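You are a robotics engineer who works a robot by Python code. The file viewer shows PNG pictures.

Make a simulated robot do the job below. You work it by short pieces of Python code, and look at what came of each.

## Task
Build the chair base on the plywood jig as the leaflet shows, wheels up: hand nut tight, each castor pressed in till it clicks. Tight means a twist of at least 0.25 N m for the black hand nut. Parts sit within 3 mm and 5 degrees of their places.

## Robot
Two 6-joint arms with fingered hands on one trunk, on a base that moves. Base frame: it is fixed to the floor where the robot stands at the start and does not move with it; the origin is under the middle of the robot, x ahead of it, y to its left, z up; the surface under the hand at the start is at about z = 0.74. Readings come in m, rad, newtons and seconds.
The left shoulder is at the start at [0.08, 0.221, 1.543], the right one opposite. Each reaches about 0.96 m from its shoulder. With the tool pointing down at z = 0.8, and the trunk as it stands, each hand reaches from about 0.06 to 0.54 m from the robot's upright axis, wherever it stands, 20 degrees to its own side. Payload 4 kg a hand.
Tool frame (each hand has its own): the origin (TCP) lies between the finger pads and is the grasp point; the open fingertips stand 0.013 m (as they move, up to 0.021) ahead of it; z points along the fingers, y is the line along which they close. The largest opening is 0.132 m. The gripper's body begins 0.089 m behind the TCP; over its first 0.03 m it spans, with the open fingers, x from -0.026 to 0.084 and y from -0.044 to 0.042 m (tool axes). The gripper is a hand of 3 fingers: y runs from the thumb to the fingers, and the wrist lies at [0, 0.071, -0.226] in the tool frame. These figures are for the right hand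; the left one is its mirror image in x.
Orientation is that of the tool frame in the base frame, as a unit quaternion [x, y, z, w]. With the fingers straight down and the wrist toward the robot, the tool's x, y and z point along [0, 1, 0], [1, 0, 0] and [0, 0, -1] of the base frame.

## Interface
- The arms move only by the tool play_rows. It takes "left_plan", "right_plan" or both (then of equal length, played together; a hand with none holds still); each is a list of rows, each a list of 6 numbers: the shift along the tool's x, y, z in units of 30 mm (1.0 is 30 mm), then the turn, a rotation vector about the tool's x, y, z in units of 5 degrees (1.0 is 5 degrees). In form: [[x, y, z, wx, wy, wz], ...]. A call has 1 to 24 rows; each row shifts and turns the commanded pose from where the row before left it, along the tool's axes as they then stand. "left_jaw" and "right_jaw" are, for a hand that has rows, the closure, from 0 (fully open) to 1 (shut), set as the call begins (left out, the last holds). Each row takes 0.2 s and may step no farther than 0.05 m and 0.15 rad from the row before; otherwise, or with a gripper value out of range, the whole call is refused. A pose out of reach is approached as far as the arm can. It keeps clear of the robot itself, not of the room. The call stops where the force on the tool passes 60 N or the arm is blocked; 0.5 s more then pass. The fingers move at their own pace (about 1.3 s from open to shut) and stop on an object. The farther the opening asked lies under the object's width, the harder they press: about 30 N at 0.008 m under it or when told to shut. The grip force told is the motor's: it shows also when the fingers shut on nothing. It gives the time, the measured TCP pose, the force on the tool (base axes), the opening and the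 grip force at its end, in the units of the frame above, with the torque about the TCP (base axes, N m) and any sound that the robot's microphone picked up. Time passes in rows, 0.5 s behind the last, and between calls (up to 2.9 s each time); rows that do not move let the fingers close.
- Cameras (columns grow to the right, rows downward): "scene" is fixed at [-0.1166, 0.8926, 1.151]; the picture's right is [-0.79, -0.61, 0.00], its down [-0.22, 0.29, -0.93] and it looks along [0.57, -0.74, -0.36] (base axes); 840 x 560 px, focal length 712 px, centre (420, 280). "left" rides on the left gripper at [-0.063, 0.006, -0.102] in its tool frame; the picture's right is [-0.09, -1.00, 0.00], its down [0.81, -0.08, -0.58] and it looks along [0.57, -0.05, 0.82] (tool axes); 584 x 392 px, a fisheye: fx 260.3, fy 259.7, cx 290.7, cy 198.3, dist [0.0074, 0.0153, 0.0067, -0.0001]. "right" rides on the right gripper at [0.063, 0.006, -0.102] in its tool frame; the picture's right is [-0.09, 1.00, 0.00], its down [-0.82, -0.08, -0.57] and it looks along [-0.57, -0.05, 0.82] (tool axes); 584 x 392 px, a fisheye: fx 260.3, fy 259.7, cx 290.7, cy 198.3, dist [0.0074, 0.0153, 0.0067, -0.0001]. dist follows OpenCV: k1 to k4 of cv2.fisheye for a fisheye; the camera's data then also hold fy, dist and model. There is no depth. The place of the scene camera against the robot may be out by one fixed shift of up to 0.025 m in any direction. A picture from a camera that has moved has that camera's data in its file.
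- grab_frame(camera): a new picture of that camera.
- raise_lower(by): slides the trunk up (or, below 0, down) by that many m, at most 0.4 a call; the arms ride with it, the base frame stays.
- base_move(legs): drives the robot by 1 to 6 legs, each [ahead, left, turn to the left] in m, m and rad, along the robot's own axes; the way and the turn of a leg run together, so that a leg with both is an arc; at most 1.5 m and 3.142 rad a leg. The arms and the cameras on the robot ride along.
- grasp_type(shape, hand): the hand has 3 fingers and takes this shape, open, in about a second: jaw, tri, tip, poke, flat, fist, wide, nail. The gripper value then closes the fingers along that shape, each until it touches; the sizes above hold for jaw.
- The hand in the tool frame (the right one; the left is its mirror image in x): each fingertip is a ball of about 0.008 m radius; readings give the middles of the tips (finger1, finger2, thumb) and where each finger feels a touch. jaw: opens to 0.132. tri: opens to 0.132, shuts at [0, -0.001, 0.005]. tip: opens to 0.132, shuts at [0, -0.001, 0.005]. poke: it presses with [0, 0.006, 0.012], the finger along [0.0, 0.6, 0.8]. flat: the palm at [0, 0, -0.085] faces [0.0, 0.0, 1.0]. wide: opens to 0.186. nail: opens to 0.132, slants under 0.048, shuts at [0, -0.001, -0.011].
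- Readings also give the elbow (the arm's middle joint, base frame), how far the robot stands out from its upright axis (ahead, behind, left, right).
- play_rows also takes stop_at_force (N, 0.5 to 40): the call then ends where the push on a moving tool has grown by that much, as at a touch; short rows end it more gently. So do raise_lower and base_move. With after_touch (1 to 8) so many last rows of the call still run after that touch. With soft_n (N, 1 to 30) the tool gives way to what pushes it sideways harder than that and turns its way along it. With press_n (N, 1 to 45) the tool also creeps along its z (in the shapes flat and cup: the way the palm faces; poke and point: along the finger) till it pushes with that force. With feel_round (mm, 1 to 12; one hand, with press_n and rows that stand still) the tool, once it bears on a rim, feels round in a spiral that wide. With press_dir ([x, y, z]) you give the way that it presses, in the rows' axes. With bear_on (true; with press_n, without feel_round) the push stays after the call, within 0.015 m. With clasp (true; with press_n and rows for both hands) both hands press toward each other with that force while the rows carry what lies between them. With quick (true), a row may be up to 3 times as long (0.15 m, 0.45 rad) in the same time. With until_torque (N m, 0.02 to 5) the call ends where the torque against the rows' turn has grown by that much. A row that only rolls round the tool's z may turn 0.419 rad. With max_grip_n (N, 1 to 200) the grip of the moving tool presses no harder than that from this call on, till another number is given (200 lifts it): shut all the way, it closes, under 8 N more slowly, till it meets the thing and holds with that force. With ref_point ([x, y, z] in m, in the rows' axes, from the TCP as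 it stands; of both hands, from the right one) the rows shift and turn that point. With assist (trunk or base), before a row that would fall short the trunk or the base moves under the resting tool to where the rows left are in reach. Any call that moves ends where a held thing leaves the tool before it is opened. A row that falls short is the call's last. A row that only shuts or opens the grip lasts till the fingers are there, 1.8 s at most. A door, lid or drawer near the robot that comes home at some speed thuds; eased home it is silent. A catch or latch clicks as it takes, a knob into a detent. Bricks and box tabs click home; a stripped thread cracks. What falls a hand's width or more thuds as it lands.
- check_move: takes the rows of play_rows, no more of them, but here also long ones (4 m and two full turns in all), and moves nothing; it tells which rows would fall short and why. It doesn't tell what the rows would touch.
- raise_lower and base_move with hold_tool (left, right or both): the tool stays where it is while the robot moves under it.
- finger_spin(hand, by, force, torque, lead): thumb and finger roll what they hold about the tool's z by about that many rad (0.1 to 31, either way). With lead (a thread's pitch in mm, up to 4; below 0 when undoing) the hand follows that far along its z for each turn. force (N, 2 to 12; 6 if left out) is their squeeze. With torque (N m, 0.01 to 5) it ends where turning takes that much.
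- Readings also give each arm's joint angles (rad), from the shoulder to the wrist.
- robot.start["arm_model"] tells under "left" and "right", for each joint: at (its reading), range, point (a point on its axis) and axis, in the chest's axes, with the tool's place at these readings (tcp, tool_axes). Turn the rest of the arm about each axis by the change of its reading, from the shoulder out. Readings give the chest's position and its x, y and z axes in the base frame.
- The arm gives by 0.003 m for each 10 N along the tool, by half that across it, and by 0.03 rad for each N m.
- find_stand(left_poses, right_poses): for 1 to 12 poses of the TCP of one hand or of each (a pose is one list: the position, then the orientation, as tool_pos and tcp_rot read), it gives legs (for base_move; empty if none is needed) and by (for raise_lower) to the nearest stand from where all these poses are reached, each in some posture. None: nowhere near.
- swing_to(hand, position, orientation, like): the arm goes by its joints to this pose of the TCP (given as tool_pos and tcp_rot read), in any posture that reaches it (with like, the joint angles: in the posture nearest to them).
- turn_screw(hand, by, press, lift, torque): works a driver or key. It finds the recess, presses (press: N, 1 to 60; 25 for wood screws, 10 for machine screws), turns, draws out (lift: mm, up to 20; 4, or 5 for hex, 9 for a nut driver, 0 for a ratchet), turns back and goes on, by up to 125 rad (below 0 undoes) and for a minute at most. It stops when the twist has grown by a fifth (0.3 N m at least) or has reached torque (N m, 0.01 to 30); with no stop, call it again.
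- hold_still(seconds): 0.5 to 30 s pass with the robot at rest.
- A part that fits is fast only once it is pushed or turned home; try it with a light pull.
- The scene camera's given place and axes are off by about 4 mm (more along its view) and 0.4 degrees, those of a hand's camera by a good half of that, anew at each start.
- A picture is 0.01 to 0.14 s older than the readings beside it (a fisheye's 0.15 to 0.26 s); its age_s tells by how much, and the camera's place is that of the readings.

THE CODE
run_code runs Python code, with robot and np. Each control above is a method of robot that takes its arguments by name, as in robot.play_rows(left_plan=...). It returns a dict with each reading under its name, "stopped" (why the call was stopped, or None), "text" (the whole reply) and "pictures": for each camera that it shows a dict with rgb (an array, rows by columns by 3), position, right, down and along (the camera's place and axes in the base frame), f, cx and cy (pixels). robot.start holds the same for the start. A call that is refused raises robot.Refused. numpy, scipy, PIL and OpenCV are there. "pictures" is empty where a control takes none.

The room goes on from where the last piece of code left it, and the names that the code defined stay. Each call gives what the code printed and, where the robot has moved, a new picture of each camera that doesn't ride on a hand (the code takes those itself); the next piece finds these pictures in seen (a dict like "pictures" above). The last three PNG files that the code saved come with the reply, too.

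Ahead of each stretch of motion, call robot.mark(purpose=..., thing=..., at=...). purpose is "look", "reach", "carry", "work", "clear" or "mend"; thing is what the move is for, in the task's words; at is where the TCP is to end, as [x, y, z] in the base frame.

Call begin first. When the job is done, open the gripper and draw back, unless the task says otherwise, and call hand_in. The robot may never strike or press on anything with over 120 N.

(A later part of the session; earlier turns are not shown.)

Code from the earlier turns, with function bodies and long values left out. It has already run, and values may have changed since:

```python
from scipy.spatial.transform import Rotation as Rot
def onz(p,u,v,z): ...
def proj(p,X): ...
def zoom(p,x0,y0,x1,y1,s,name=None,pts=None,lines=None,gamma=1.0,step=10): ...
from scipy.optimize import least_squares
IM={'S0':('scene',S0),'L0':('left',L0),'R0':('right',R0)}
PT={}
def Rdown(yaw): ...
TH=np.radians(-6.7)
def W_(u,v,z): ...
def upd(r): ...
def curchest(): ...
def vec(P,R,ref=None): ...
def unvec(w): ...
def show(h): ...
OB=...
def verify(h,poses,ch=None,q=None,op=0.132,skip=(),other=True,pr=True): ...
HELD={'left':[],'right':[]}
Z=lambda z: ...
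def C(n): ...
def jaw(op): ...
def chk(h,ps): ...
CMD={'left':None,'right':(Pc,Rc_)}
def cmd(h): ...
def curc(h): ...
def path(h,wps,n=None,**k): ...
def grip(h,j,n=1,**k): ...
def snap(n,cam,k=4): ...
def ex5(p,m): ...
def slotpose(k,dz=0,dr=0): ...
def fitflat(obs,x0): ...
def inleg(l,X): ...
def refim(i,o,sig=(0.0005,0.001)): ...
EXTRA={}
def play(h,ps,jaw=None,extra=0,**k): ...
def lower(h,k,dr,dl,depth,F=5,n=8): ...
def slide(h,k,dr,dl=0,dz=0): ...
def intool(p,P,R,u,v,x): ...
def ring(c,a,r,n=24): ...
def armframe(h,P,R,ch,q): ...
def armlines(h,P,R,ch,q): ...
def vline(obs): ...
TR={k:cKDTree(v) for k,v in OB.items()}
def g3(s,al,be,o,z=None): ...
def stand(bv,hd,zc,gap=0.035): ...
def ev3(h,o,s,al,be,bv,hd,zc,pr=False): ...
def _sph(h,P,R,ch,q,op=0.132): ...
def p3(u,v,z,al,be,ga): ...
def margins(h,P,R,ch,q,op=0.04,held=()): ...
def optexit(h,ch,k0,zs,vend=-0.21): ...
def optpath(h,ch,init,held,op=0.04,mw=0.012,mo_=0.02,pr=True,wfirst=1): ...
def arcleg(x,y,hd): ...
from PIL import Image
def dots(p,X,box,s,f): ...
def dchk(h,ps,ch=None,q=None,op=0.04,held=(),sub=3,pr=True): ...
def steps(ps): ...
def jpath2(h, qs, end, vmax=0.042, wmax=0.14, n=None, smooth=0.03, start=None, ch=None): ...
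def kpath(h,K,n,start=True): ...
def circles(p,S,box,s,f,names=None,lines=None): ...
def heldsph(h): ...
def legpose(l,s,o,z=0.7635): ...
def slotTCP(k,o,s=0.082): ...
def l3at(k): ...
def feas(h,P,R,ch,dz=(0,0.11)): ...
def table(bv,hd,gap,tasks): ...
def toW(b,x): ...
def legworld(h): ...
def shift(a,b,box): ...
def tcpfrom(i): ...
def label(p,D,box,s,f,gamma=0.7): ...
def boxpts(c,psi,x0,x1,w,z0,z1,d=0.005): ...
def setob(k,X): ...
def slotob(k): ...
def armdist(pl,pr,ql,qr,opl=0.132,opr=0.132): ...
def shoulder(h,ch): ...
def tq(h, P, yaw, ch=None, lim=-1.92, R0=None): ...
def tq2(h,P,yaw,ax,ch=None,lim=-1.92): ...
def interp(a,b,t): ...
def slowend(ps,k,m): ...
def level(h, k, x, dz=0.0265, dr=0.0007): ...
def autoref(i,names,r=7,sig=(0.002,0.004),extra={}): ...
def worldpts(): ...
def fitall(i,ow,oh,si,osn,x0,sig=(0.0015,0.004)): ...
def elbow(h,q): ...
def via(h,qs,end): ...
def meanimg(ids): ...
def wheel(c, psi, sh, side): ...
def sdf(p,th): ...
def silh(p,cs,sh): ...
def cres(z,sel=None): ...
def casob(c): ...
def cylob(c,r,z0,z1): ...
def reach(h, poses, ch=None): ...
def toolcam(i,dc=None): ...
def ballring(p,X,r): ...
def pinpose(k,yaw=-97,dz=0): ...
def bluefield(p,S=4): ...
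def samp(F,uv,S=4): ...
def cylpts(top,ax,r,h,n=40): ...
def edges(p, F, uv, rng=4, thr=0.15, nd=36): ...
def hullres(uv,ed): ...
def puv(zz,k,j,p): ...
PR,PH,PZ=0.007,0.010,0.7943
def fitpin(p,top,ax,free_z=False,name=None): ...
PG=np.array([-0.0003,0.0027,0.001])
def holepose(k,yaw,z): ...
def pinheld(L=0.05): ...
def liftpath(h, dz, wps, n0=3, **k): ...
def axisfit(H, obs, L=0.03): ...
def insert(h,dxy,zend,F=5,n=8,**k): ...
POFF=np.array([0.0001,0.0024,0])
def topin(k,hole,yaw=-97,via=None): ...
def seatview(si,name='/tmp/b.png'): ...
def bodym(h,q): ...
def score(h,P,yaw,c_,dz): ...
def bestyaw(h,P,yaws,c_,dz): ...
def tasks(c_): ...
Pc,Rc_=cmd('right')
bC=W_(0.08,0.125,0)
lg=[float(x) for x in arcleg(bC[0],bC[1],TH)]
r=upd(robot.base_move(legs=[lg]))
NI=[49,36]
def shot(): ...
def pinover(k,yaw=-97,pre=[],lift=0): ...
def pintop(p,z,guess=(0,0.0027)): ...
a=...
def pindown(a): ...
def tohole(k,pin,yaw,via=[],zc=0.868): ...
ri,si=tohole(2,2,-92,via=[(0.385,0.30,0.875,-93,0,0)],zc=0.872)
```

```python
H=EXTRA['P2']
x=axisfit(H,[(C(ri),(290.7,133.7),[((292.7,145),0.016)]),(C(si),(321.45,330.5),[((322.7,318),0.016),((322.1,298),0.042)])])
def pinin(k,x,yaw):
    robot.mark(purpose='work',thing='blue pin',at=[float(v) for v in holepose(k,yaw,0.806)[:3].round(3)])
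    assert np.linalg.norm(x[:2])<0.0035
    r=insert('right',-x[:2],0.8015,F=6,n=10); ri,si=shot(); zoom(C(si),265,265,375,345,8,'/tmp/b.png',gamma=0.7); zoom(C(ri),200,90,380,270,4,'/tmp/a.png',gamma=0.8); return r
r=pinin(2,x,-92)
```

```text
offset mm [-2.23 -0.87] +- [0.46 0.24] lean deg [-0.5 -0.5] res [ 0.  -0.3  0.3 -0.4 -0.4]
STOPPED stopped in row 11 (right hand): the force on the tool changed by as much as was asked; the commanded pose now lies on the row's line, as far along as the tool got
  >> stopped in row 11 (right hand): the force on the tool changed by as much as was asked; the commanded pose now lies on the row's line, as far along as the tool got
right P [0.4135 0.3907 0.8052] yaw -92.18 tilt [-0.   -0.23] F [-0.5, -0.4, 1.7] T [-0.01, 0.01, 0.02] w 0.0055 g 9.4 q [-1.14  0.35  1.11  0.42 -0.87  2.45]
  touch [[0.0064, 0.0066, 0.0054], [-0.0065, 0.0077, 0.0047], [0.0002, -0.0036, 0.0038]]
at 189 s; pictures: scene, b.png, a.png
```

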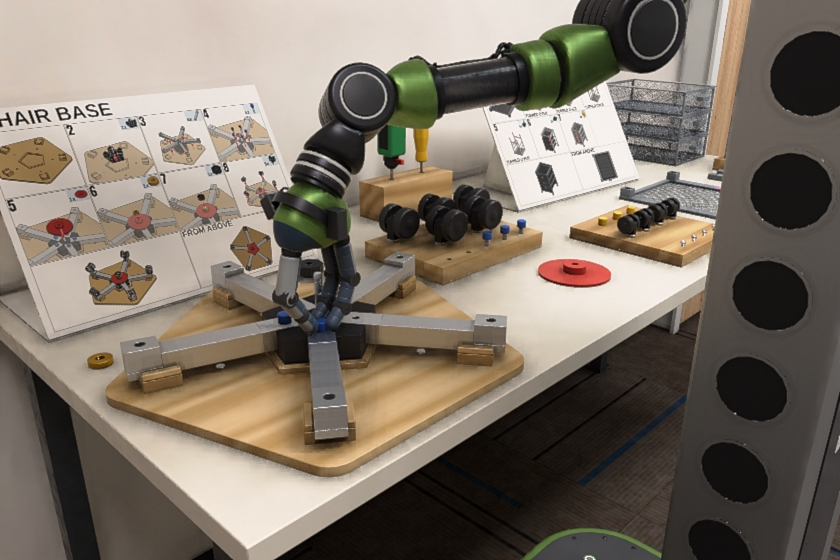

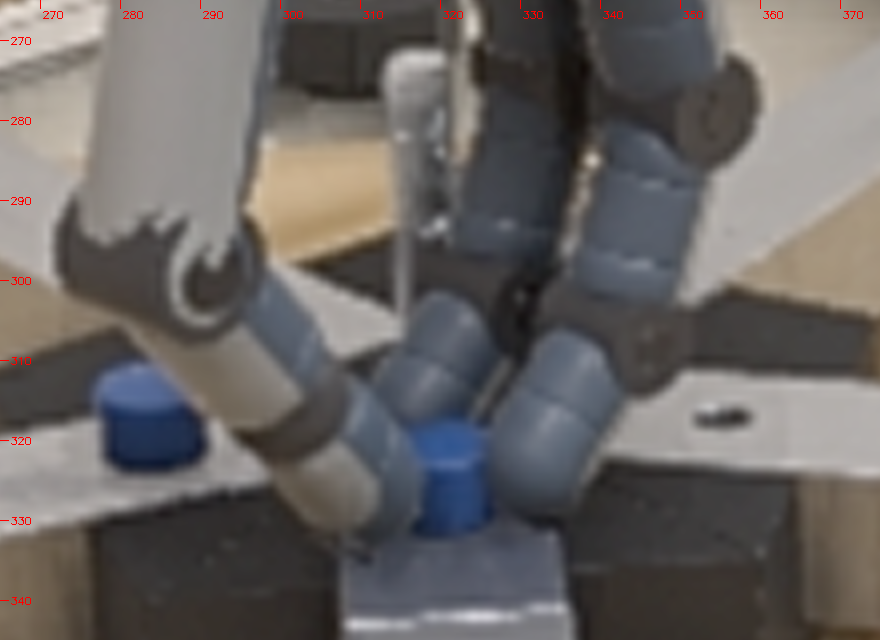

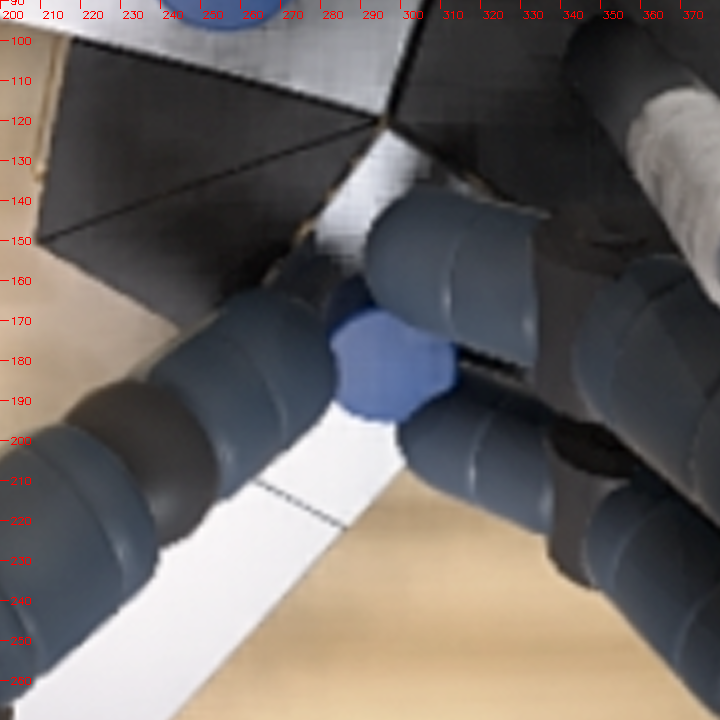

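```python
setob('set2',cylob(EXTRA['P2'],0.008,0.795,0.807)); c0=curc('right')
pinover(3,pre=[np.r_[c0[:2]+[-0.004,0],0.872,c0[3],0,0],(0.40,0.30,0.88,-93,0,0)],lift=0.022)
ri='R%d'%(NI[0]-1); seatview('S%d'%(NI[1]-1),'/tmp/c.png')
a=pintop(toolcam(ri),cmd('right')[0][2]-PZ+0.001)
pindown(a)
ri,si=tohole(0,3,-97,via=[(0.49,0.28,0.87,-97,0,0)],zc=0.868)
```

```text
max step 0.040 m 0.009 rad
right 13 rows; ikerr 0.0000 margin (0.47, 5, 2) dq 0.18 clear (0.009, 'stud', 'finger', 0) other arm 0.235 qend [-0.14 -0.2   1.81  0.69 -1.51  1.71]
every row is in reach
right P [0.4126 0.389  0.8055] yaw -92.18 tilt [-0.   -0.23] F [-0.9, -0.5, 0.5] T [0.04, 0.01, -0.01] w 0.0233 g 0.0 q [-1.14  0.35  1.11  0.42 -0.87  2.45]
  tips [[0.0115, 0.0204, 0.0049], [-0.0115, 0.0207, 0.0055], [0.0008, -0.0197, 0.0038]] touch None
right P [ 0.457  -0.0312  0.823 ] yaw -97.11 tilt [0. 0.] F [0.5, -0.4, -0.3] T [0.0, 0.0, -0.02] w 0.0235 g 0.0 q [-0.14 -0.21  1.83  0.69 -1.51  1.71]
  meas-cmd mm [ 0.  -1.5 -1. ] deg [-0.11  0.    0.  ]
  joint err mrad [ 4.7 -0.2 -2.7  0.4  0.5 -4. ] last moves [ 237.   -2.  -85.   43.  -73. -233.]
  pin [-0.0004  0.0035  0.0307] 34 bias 0.34 rms 0.26
  top px [296.8 152. ] tool [0.0006 0.0036 0.0307] area 506
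right P [ 0.4583 -0.0303  0.7936] yaw -97.34 tilt [0. 0.] F [0.5, -0.1, -0.4] T [0.01, -0.01, -0.02] w 0.0235 g 0.1 q [-0.14 -0.2   1.73  0.7  -1.44  1.66]
  meas-cmd mm [0.6 0.2 0.1] deg [-0.34  0.    0.  ]
  joint err mrad [-0.7  0.3 -0.  -0.4  4.   5.3] last moves [  1.   9. -79.   5.  53. -46.]
right P [ 0.4581 -0.0303  0.7935] yaw -97.34 tilt [0. 0.] F [0.0, -0.5, -0.5] T [0.02, 0.02, -0.03] w 0.007 g 7.6 q [-0.14 -0.2   1.73  0.7  -1.44  1.66]
  tips [[0.0117, 0.0097, 0.0046], [-0.0125, 0.0115, 0.0063], [0.0003, -0.0112, 0.0029]] touch [[0.0063, 0.0071, 0.0043], [-0.0067, 0.0076, 0.0056], [-0.0012, -0.0049, 0.0033]]
max step 0.039 m 0.000 rad
right 11 rows; ikerr 0.0000 margin (0.5, 4, 1) dq 0.11 clear (0.008, 'leg0', 'held', 11) other arm 0.267 qend [-0.99  0.37  1.2   0.43 -1.    2.43]
every row is in reach
right P [0.4828 0.3521 0.8476] yaw -97.34 tilt [-0.11  0.12] F [0.2, -0.8, 0.8] T [0.0, 0.02, -0.03] w 0.0068 g 9.9 q [-0.99  0.36  1.23  0.42 -1.01  2.44]
  meas-cmd mm [-1.1 -1.2 -0.9] deg [-0.34 -0.11  0.12]
  joint err mrad [-0.6 -3.7  3.4 -4.   0.5  8.2] last moves [ -98.  135. -254.  -26.  150.   42.]
[[0.0075, 0.0066, 0.0048], [-0.0072, 0.0082, 0.0048], [-0.0001, -0.0037, 0.0042]]
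at 200 s; pictures: scene, c.png, b.png, a.png
```

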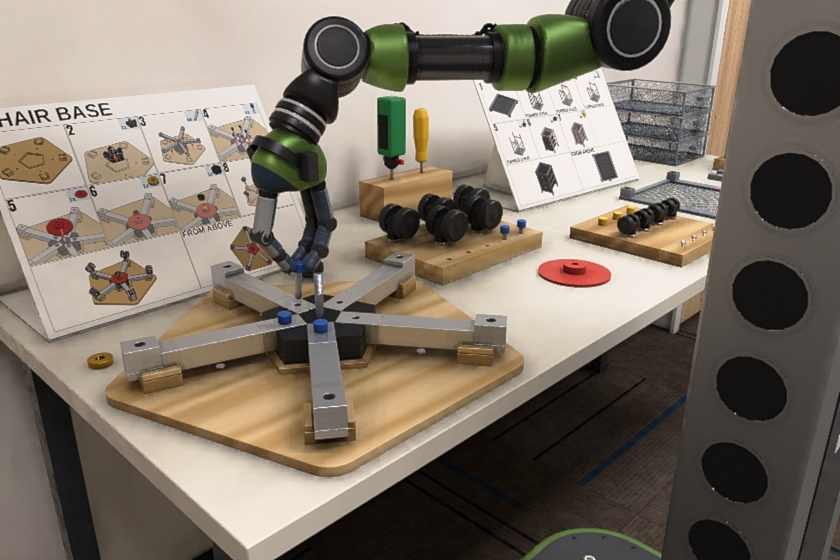

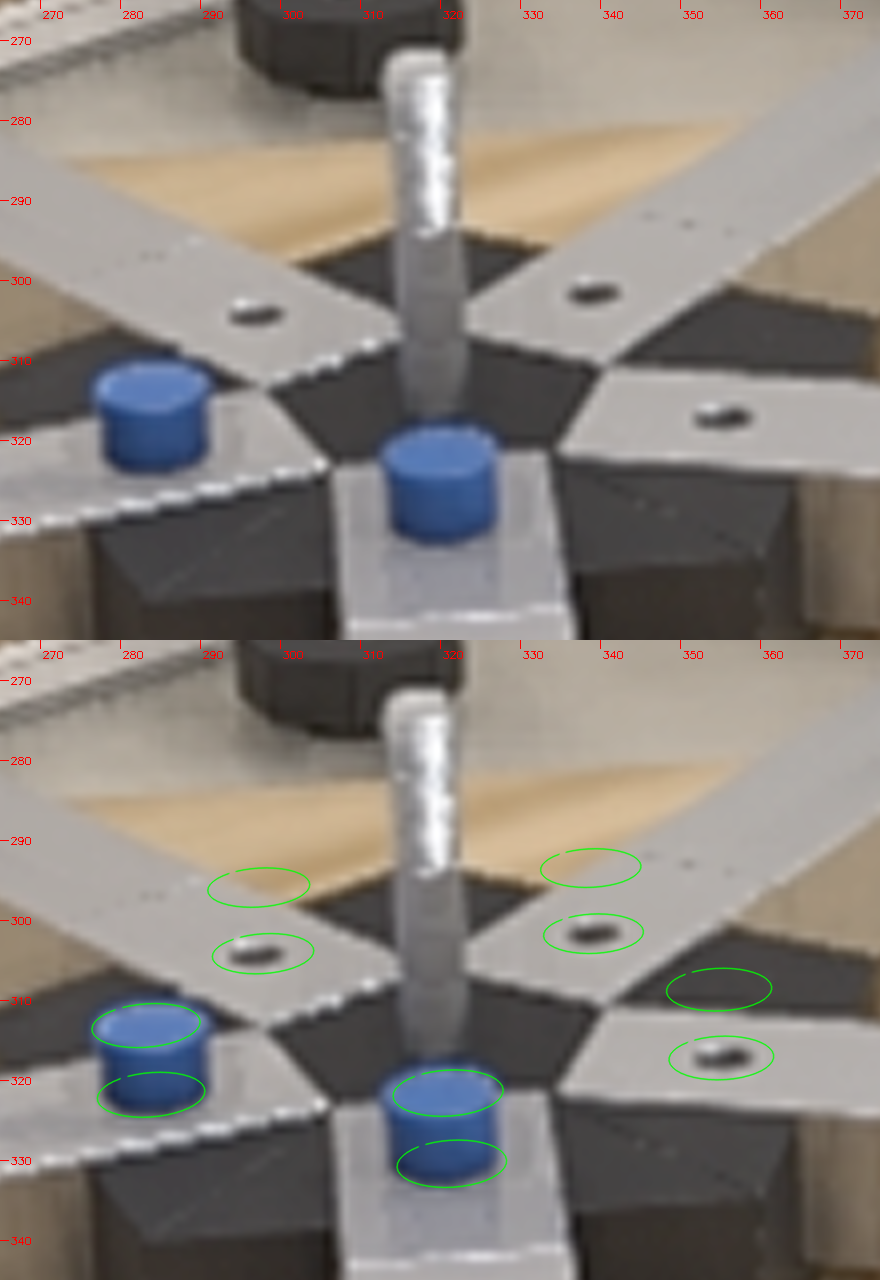

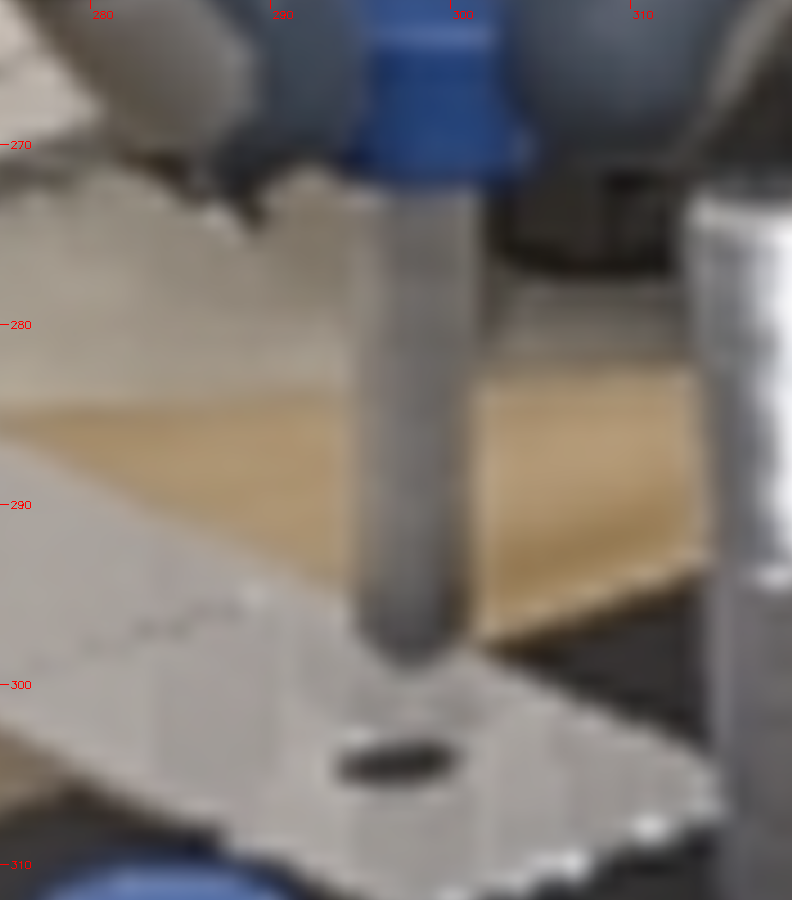

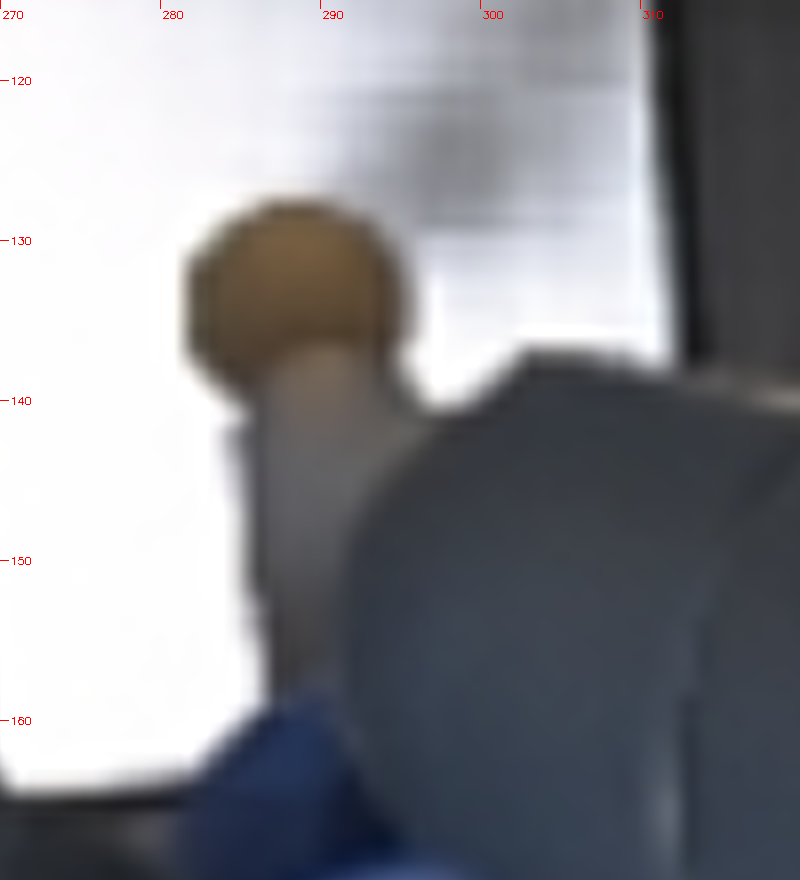

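```python
H=EXTRA['P0']
def axisfit2(H,obs,sl=0.06):
    z0=min(z for _,_,o in obs for _,z in o)
    def f(x):
        r=[]
        for p,hp,o in obs:
            sh=np.array(hp)-proj(p,H[None])[0]; sg=0.25 if p.get('model')!='fisheye' else 0.35
            for uv,z in o:
                A=H+np.array([[x[0]+x[2]*(zz_-z0),x[1]+x[3]*(zz_-z0),zz_] for zz_ in(z-0.004,z+0.004)]); a,b=proj(p,A)+sh; t=(b-a)/np.linalg.norm(b-a); d=np.array(uv)-a; r.append((t[0]*d[1]-t[1]*d[0])/sg)
        return np.r_[r,x[2:]/sl]
    s=least_squares(f,np.zeros(4),x_scale=[.001,.001,.02,.02]); cov=np.linalg.inv(s.jac.T@s.jac)
    print('  offset mm',(s.x[:2]*1000).round(2),'+-',(np.sqrt(np.diag(cov)[:2])*1000).round(2),'lean deg',np.degrees(s.x[2:]).round(1),'res',s.fun.round(1)); return s.x
hd=pintop(toolcam(ri),0.001); hpx=proj(toolcam(ri),hd[None])[0]
x=axisfit2(H,[(C(ri),(288.6,133.9),[((290.5,144),0.016),(tuple(hpx),0.053)]),(C(si),(297.05,304.4),[((298.0,294),0.014),((298.7,276),0.038)])])
zoom(C(ri),255,115,335,205,10,'/tmp/a.png'); zoom(C(si),275,255,325,310,16,'/tmp/b.png',gamma=0.6)
```

```text
top px [298.  182.3] tool [-0.0009  0.0034  0.001 ] area 633
  offset mm [-2.1  -0.81] +- [0.47 0.21] lean deg [-3.2 -3.8] res [ 0.  -0.  -0.3  0.3 -0.9 -1.1]
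at 200 s; pictures: a.png, b.png
```

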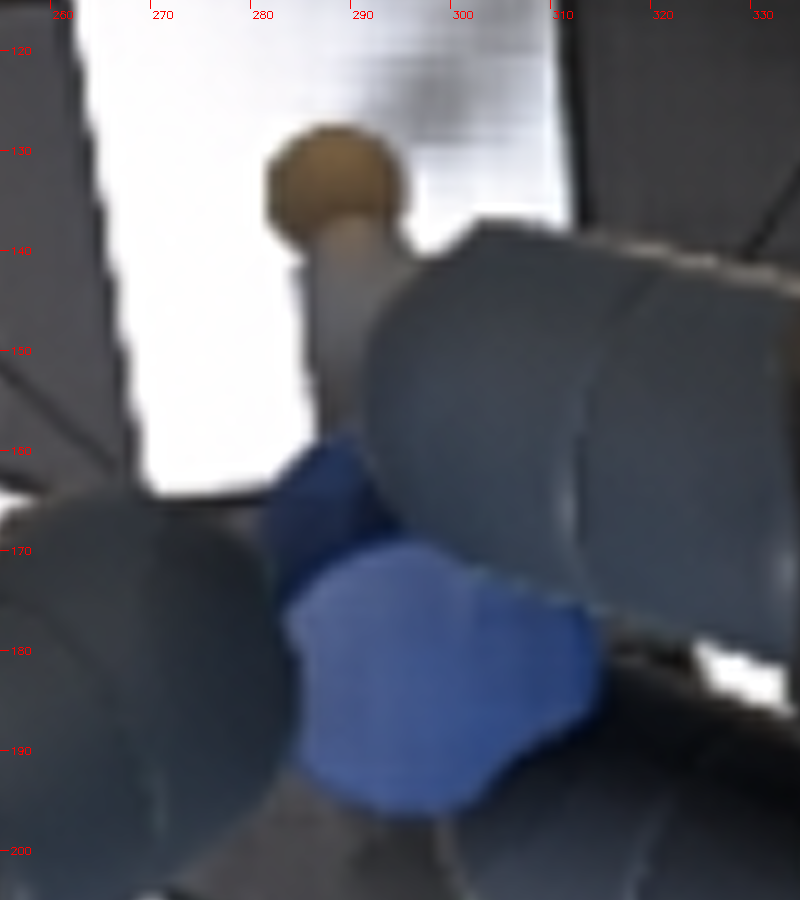

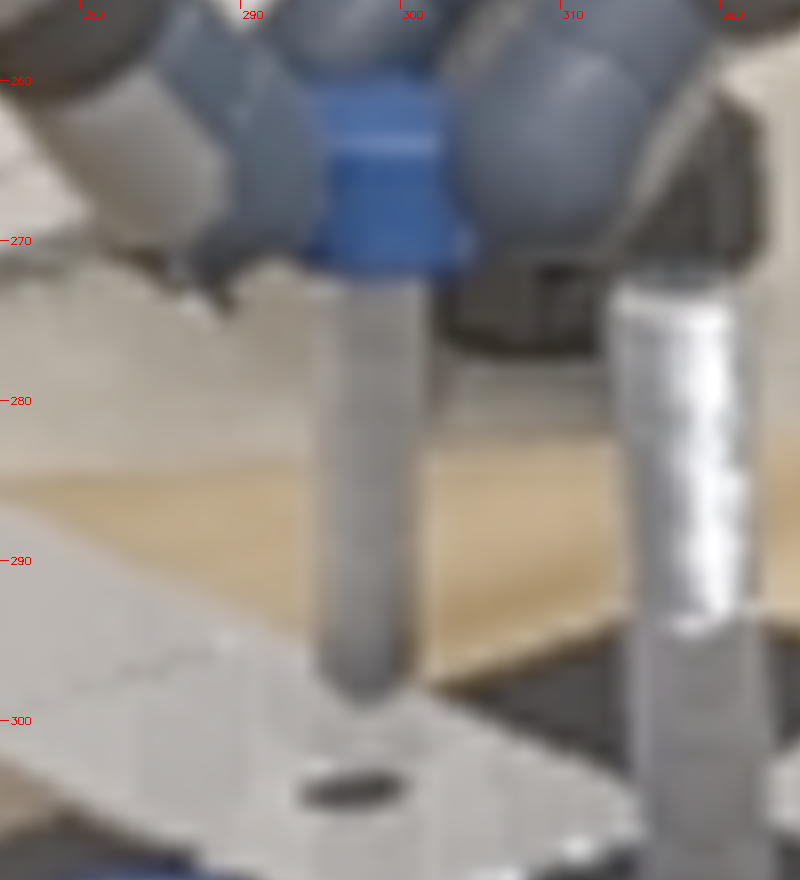

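```python
def pinin(k,x,yaw,zend=0.8015,ztip=0.014):
    robot.mark(purpose='work',thing='blue pin',at=[float(v) for v in holepose(k,yaw,0.806)[:3].round(3)])
    assert np.linalg.norm(x[:2])<0.004
    Pc,Rc_=cmd('right'); tip=Pc+Rc_@PG; tip[2]=EXTRA['P%d'%k][2]+ztip; dR=Rot.from_rotvec([x[3],-x[2],0]).as_matrix()
    P1_=tip+dR@(Pc-tip)-np.r_[x[:2],0]; R1_=dR@Rc_; d=Pc[2]-zend; print('  shift',((P1_-Pc)*1000).round(1),vec(P1_,R1_)[3:].round(1))
    ps=[cmd('right'),interp(cmd('right'),(P1_-Z(0.001),R1_),0.6),(P1_-Z(0.002),R1_)]+[(P1_-Z(0.002+(d-0.002)*t),R1_) for t in np.linspace(0,1,11)[1:]]
    r=play('right',ps,stop_at_force=6); print('  touch',r.get('right_touch'))
    ri,si=shot(); zoom(C(si),265,255,375,345,8,'/tmp/b.png',gamma=0.7); zoom(C(ri),200,90,380,270,4,'/tmp/a.png',gamma=0.8); return r
x=np.array([-0.0017,-0.0007,np.radians(-1.6),np.radians(-3.4)])
r=pinin(0,x,-97)
```

```text
shift [ 2.8  3.  -0.3] [-97.   -3.4   1.6]
STOPPED stopped in row 12 (right hand): the force on the tool changed by as much as was asked; the commanded pose now lies on the row's line, as far along as the tool got
  >> stopped in row 12 (right hand): the force on the tool changed by as much as was asked; the commanded pose now lies on the row's line, as far along as the tool got
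right P [0.487  0.357  0.8052] yaw -97.35 tilt [-3.44  1.94] F [-1.7, -1.1, 2.0] T [0.03, 0.0, 0.02] w 0.0069 g 9.8 q [-1.    0.44  0.98  0.44 -0.92  2.4 ]
  touch [[0.0067, 0.0071, 0.0046], [-0.0074, 0.0083, 0.0053], [0.0004, -0.0054, 0.0059]]
at 204 s; pictures: scene, b.png, a.png
```

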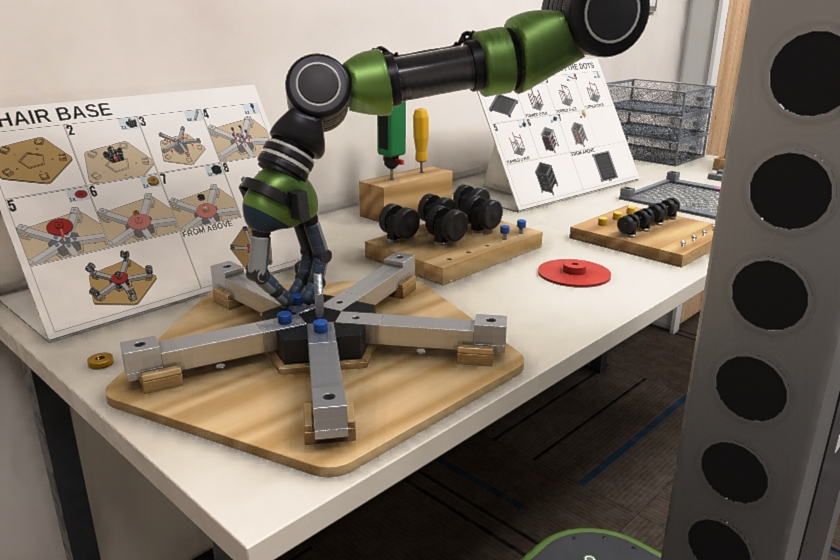

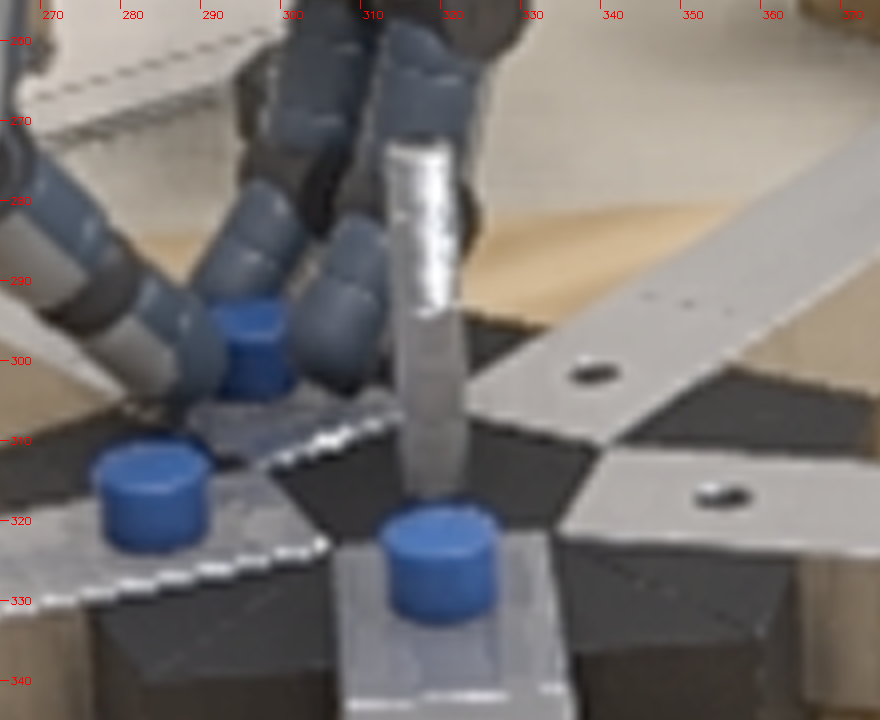

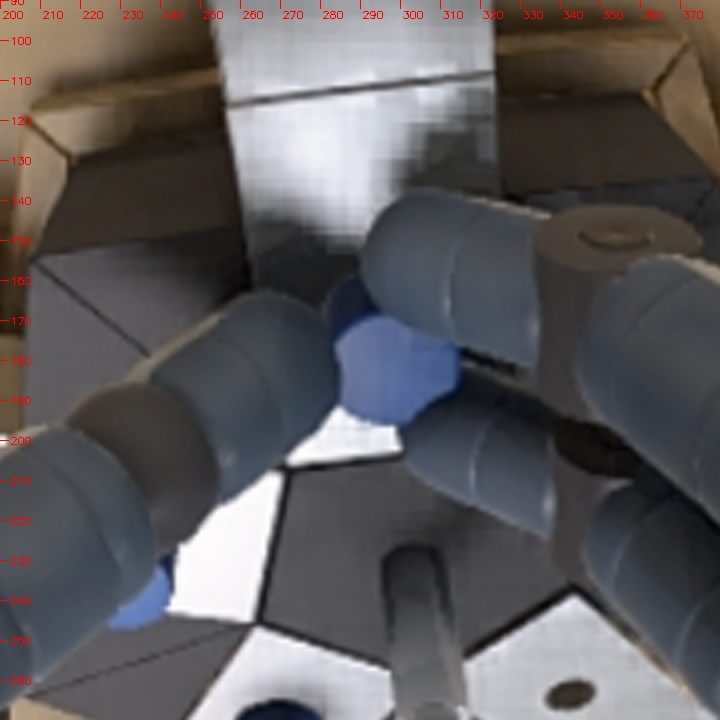

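```python
setob('set0',cylob(EXTRA['P0'],0.008,0.795,0.807)); c0=curc('right')
pinover(4,pre=[np.r_[c0[:2]+[0.002,-0.004],0.858,-97,0,0],(0.485,0.25,0.865,-97,0,0)],lift=0.022)
ri='R%d'%(NI[0]-1); seatview('S%d'%(NI[1]-1),'/tmp/c.png')
a=pintop(toolcam(ri),cmd('right')[0][2]-PZ+0.001)
pindown(a)
ri,si=tohole(3,4,-76,via=[(0.41,0.27,0.868,-80,0,0)],zc=0.866)
```

```text
max step 0.039 m 0.050 rad
right 13 rows; ikerr 0.0000 margin (0.4, 4, 13) dq 0.17 clear (0.01, 'set0', 'ftip', 0) other arm 0.275 qend [ 0.   -0.21  1.83  0.7  -1.6   1.6 ]
every row is in reach
right P [0.4883 0.3564 0.8059] yaw -97.23 tilt [-3.21  1.93] F [0.1, -0.5, 3.0] T [0.07, 0.02, 0.01] w 0.0264 g 0.0 q [-1.    0.44  0.98  0.44 -0.92  2.4 ]
  tips [[0.0123, 0.0197, 0.0052], [-0.0122, 0.0204, 0.0048], [0.0003, -0.0229, 0.0035]] touch [None, None, [0.0049, -0.0241, 0.0143]]
right P [ 0.4515 -0.0736  0.8243] yaw -97.11 tilt [0.01 0.23] F [0.4, 1.7, -0.1] T [0.0, 0.0, 0.04] w 0.024 g 0.1 q [ 0.   -0.22  1.84  0.7  -1.61  1.6 ]
  meas-cmd mm [0.4 0.5 0.3] deg [-0.11  0.01  0.23]
  joint err mrad [-2.   2.7 -1.5 -0.2 -1.5  6.3] last moves [ 237.   -3.  -78.   23.  -87. -234.]
  pin [0.002  0.0063 0.0307] 36 bias 0.52 rms 0.40
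  top px [301.3 147.9] tool [0.0029 0.0063 0.0307] area 494
Traceback (most recent call last):
  File "code158", line 5, in <module>
    pindown(a)
    ~~~~~~~^^^
  File "code153", line 9, in pindown
    assert np.linalg.norm((Pg-Pc)[:2])<0.004
           ^^^^^^^^^^^^^^^^^^^^^^^^^^^^^^^^^
AssertionError
at 209 s; pictures: scene, a.png, c.png
```

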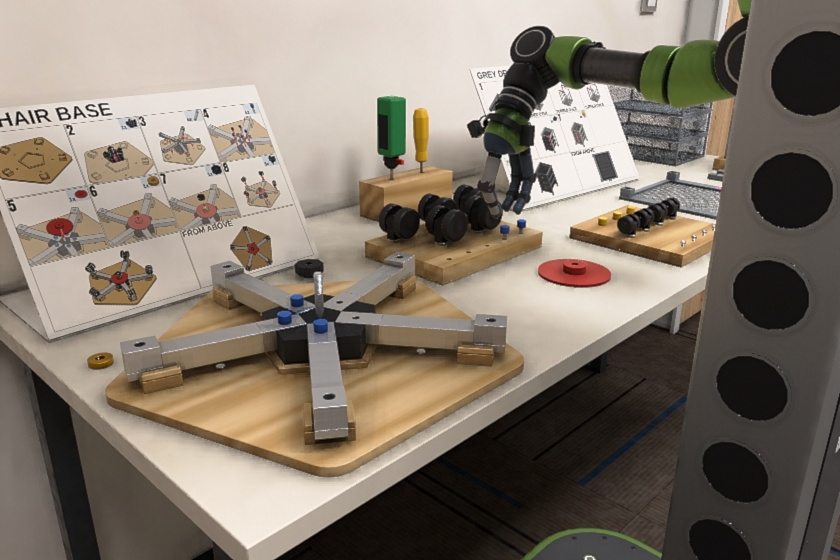

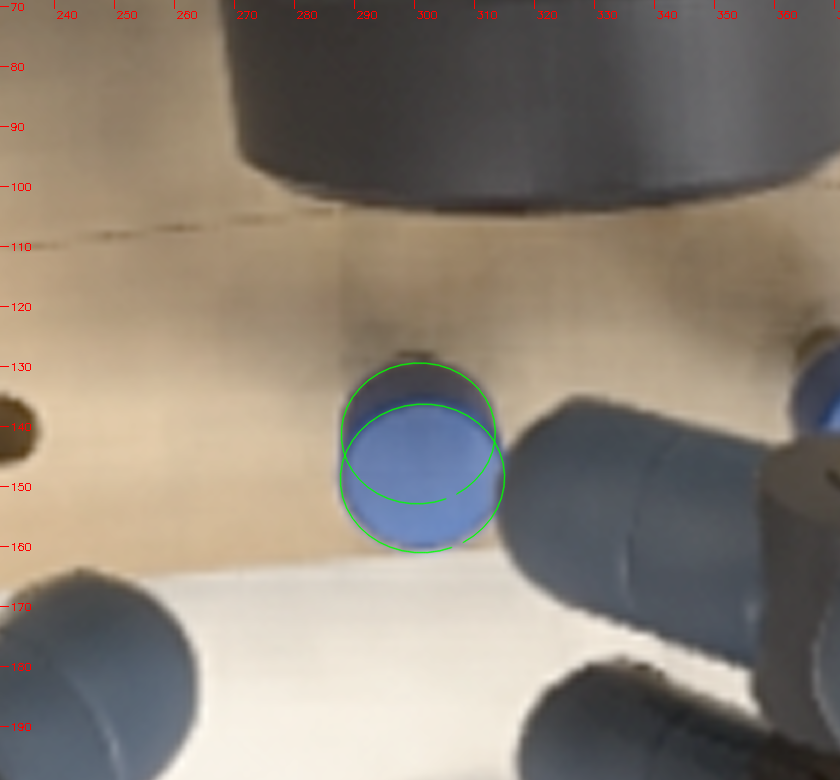

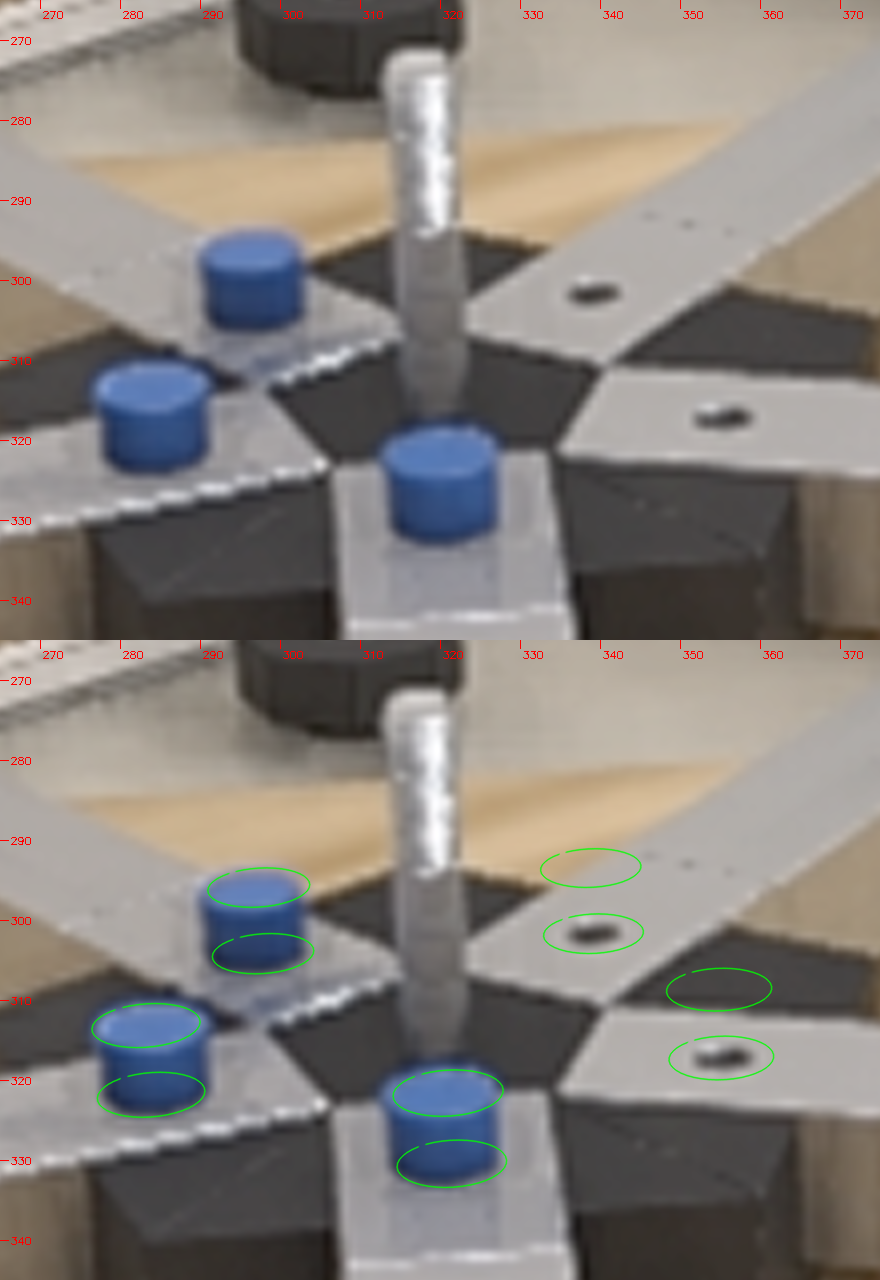

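```python
def pindown(a):
    Pc,Rc_=cmd('right'); Pg=Pc+Rc_@np.r_[a[0]+0.0003,a[1]-0.003,0]; Pg[2]=0.7935
    assert np.linalg.norm((Pg-Pc)[:2])<0.006
    ps=[cmd('right')]+[(np.r_[Pc[:2]+(Pg-Pc)[:2]*min(1,t*3.5),Pc[2]+(Pg-Pc)[2]*t],Rc_) for t in(0.17,0.52,0.86,1)]
    r=play('right',ps); assert np.linalg.norm(r['right_force'])<3
    snap('Rt','right'); b=pintop(toolcam('Rt'),0.001); assert abs(b[0])<0.0025 and abs(b[1]-0.003)<0.0025
    r=grip('right',1.0,max_grip_n=10); assert 0.004<r['right_gripper_width']<0.01 and all(t is not None for t in r['right_touch']); return r
pindown(np.array([0.002,0.006,0]))
ri,si=tohole(3,4,-76,via=[(0.41,0.27,0.868,-80,0,0)],zc=0.866)
```

```text
right P [ 0.4535 -0.0781  0.7944] yaw -97.11 tilt [-0.1   0.24] F [-0.3, -0.2, 0.6] T [-0.01, 0.0, 0.05] w 0.024 g 0.0 q [ 0.01 -0.21  1.74  0.7  -1.55  1.54]
  meas-cmd mm [ 0.4 -0.7  0.9] deg [-0.11 -0.1   0.24]
  joint err mrad [ 0.5  2.9  0.5 -2.4 -4.6  5.8] last moves [  4.  10. -83.   0.  53. -50.]
  top px [292.1 182.7] tool [-0.0008  0.0007  0.001 ] area 679
right P [ 0.4538 -0.0782  0.7944] yaw -97.11 tilt [-0.1   0.24] F [-0.3, 0.1, -0.3] T [0.0, 0.03, -0.03] w 0.0073 g 6.6 q [ 0.01 -0.21  1.74  0.7  -1.55  1.54]
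  tips [[0.0118, 0.0065, 0.0049], [-0.0115, 0.0131, 0.0053], [-0.0004, -0.0146, 0.0039]] touch [[0.0049, 0.0047, 0.005], [-0.0072, 0.0077, 0.0053], [-0.0019, -0.006, 0.0038]]
max step 0.042 m 0.041 rad
right 11 rows; ikerr 0.0000 margin (0.4, 4, 1) dq 0.14 clear (0.008, 'leg3', 'held', 11) other arm 0.261 qend [-1.06  0.24  1.39  0.56 -1.19  2.18]
every row is in reach
right P [0.4028 0.3374 0.8488] yaw -75.98 tilt [-0.21 -0.14] F [-0.2, -0.3, 0.0] T [0.01, 0.0, -0.03] w 0.0068 g 6.9 q [-1.07  0.23  1.41  0.55 -1.2   2.18]
  meas-cmd mm [ 0.2 -1.6  0.3] deg [ 0.02 -0.21 -0.14]
  joint err mrad [ 0.3 -2.4  5.  -4.7 -4.   1.5] last moves [-112.  152. -250.    2.  104.  -20.]
[[0.0054, 0.0041, 0.0036], [-0.0074, 0.0094, 0.0045], [-0.0005, -0.0039, 0.0037]]
at 215 s; pictures: scene, b.png, a.png
```

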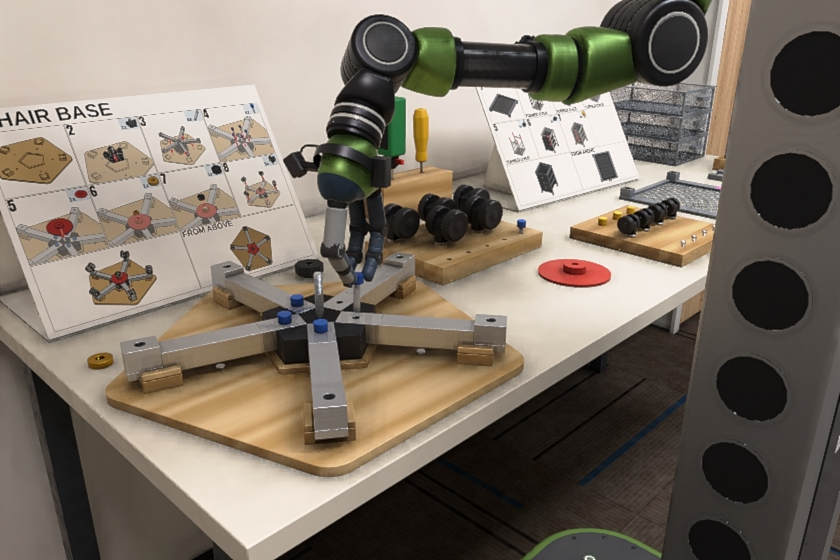

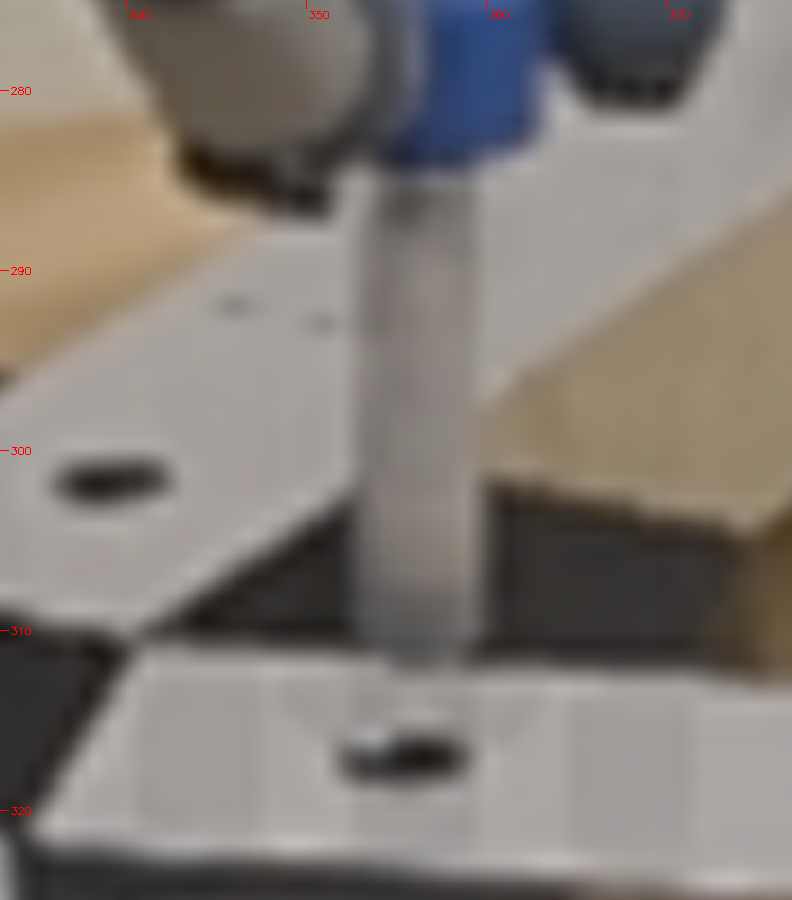

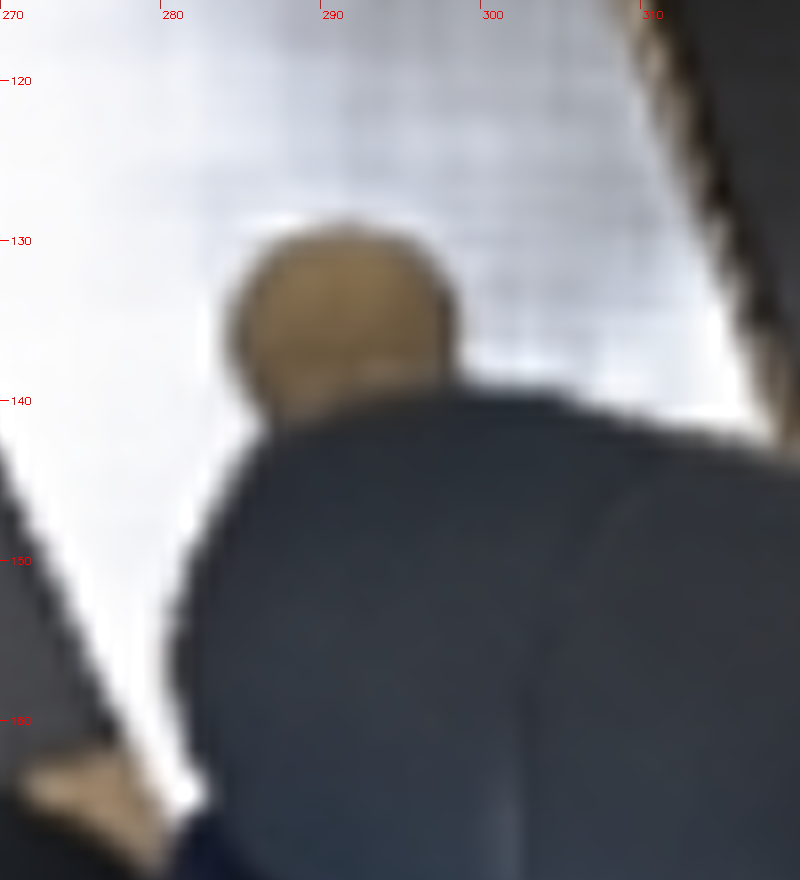

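```python
r0,s0=ri,si; ri,si=shot(); H=EXTRA['P3']
print(IM[r0][1]['position'],IM[ri][1]['position'])
c=proj(C(si),H[None])[0]; bx=(int(c[0])-22,int(c[1])-42,int(c[0])+22,int(c[1])+8)
Image.fromarray(np.concatenate([zoom(C(s0),*bx,14,gamma=0.8),zoom(C(si),*bx,14,gamma=0.8)],1)).save('/tmp/b.png')
Image.fromarray(np.concatenate([zoom(C(r0),260,115,330,205,9,gamma=0.8),zoom(C(ri),260,115,330,205,9,gamma=0.8)],1)).save('/tmp/a.png')
```

```text
[0.4655 0.3493 0.9502] [0.4655 0.3493 0.9502]
at 215 s; pictures: b.png, a.png
```

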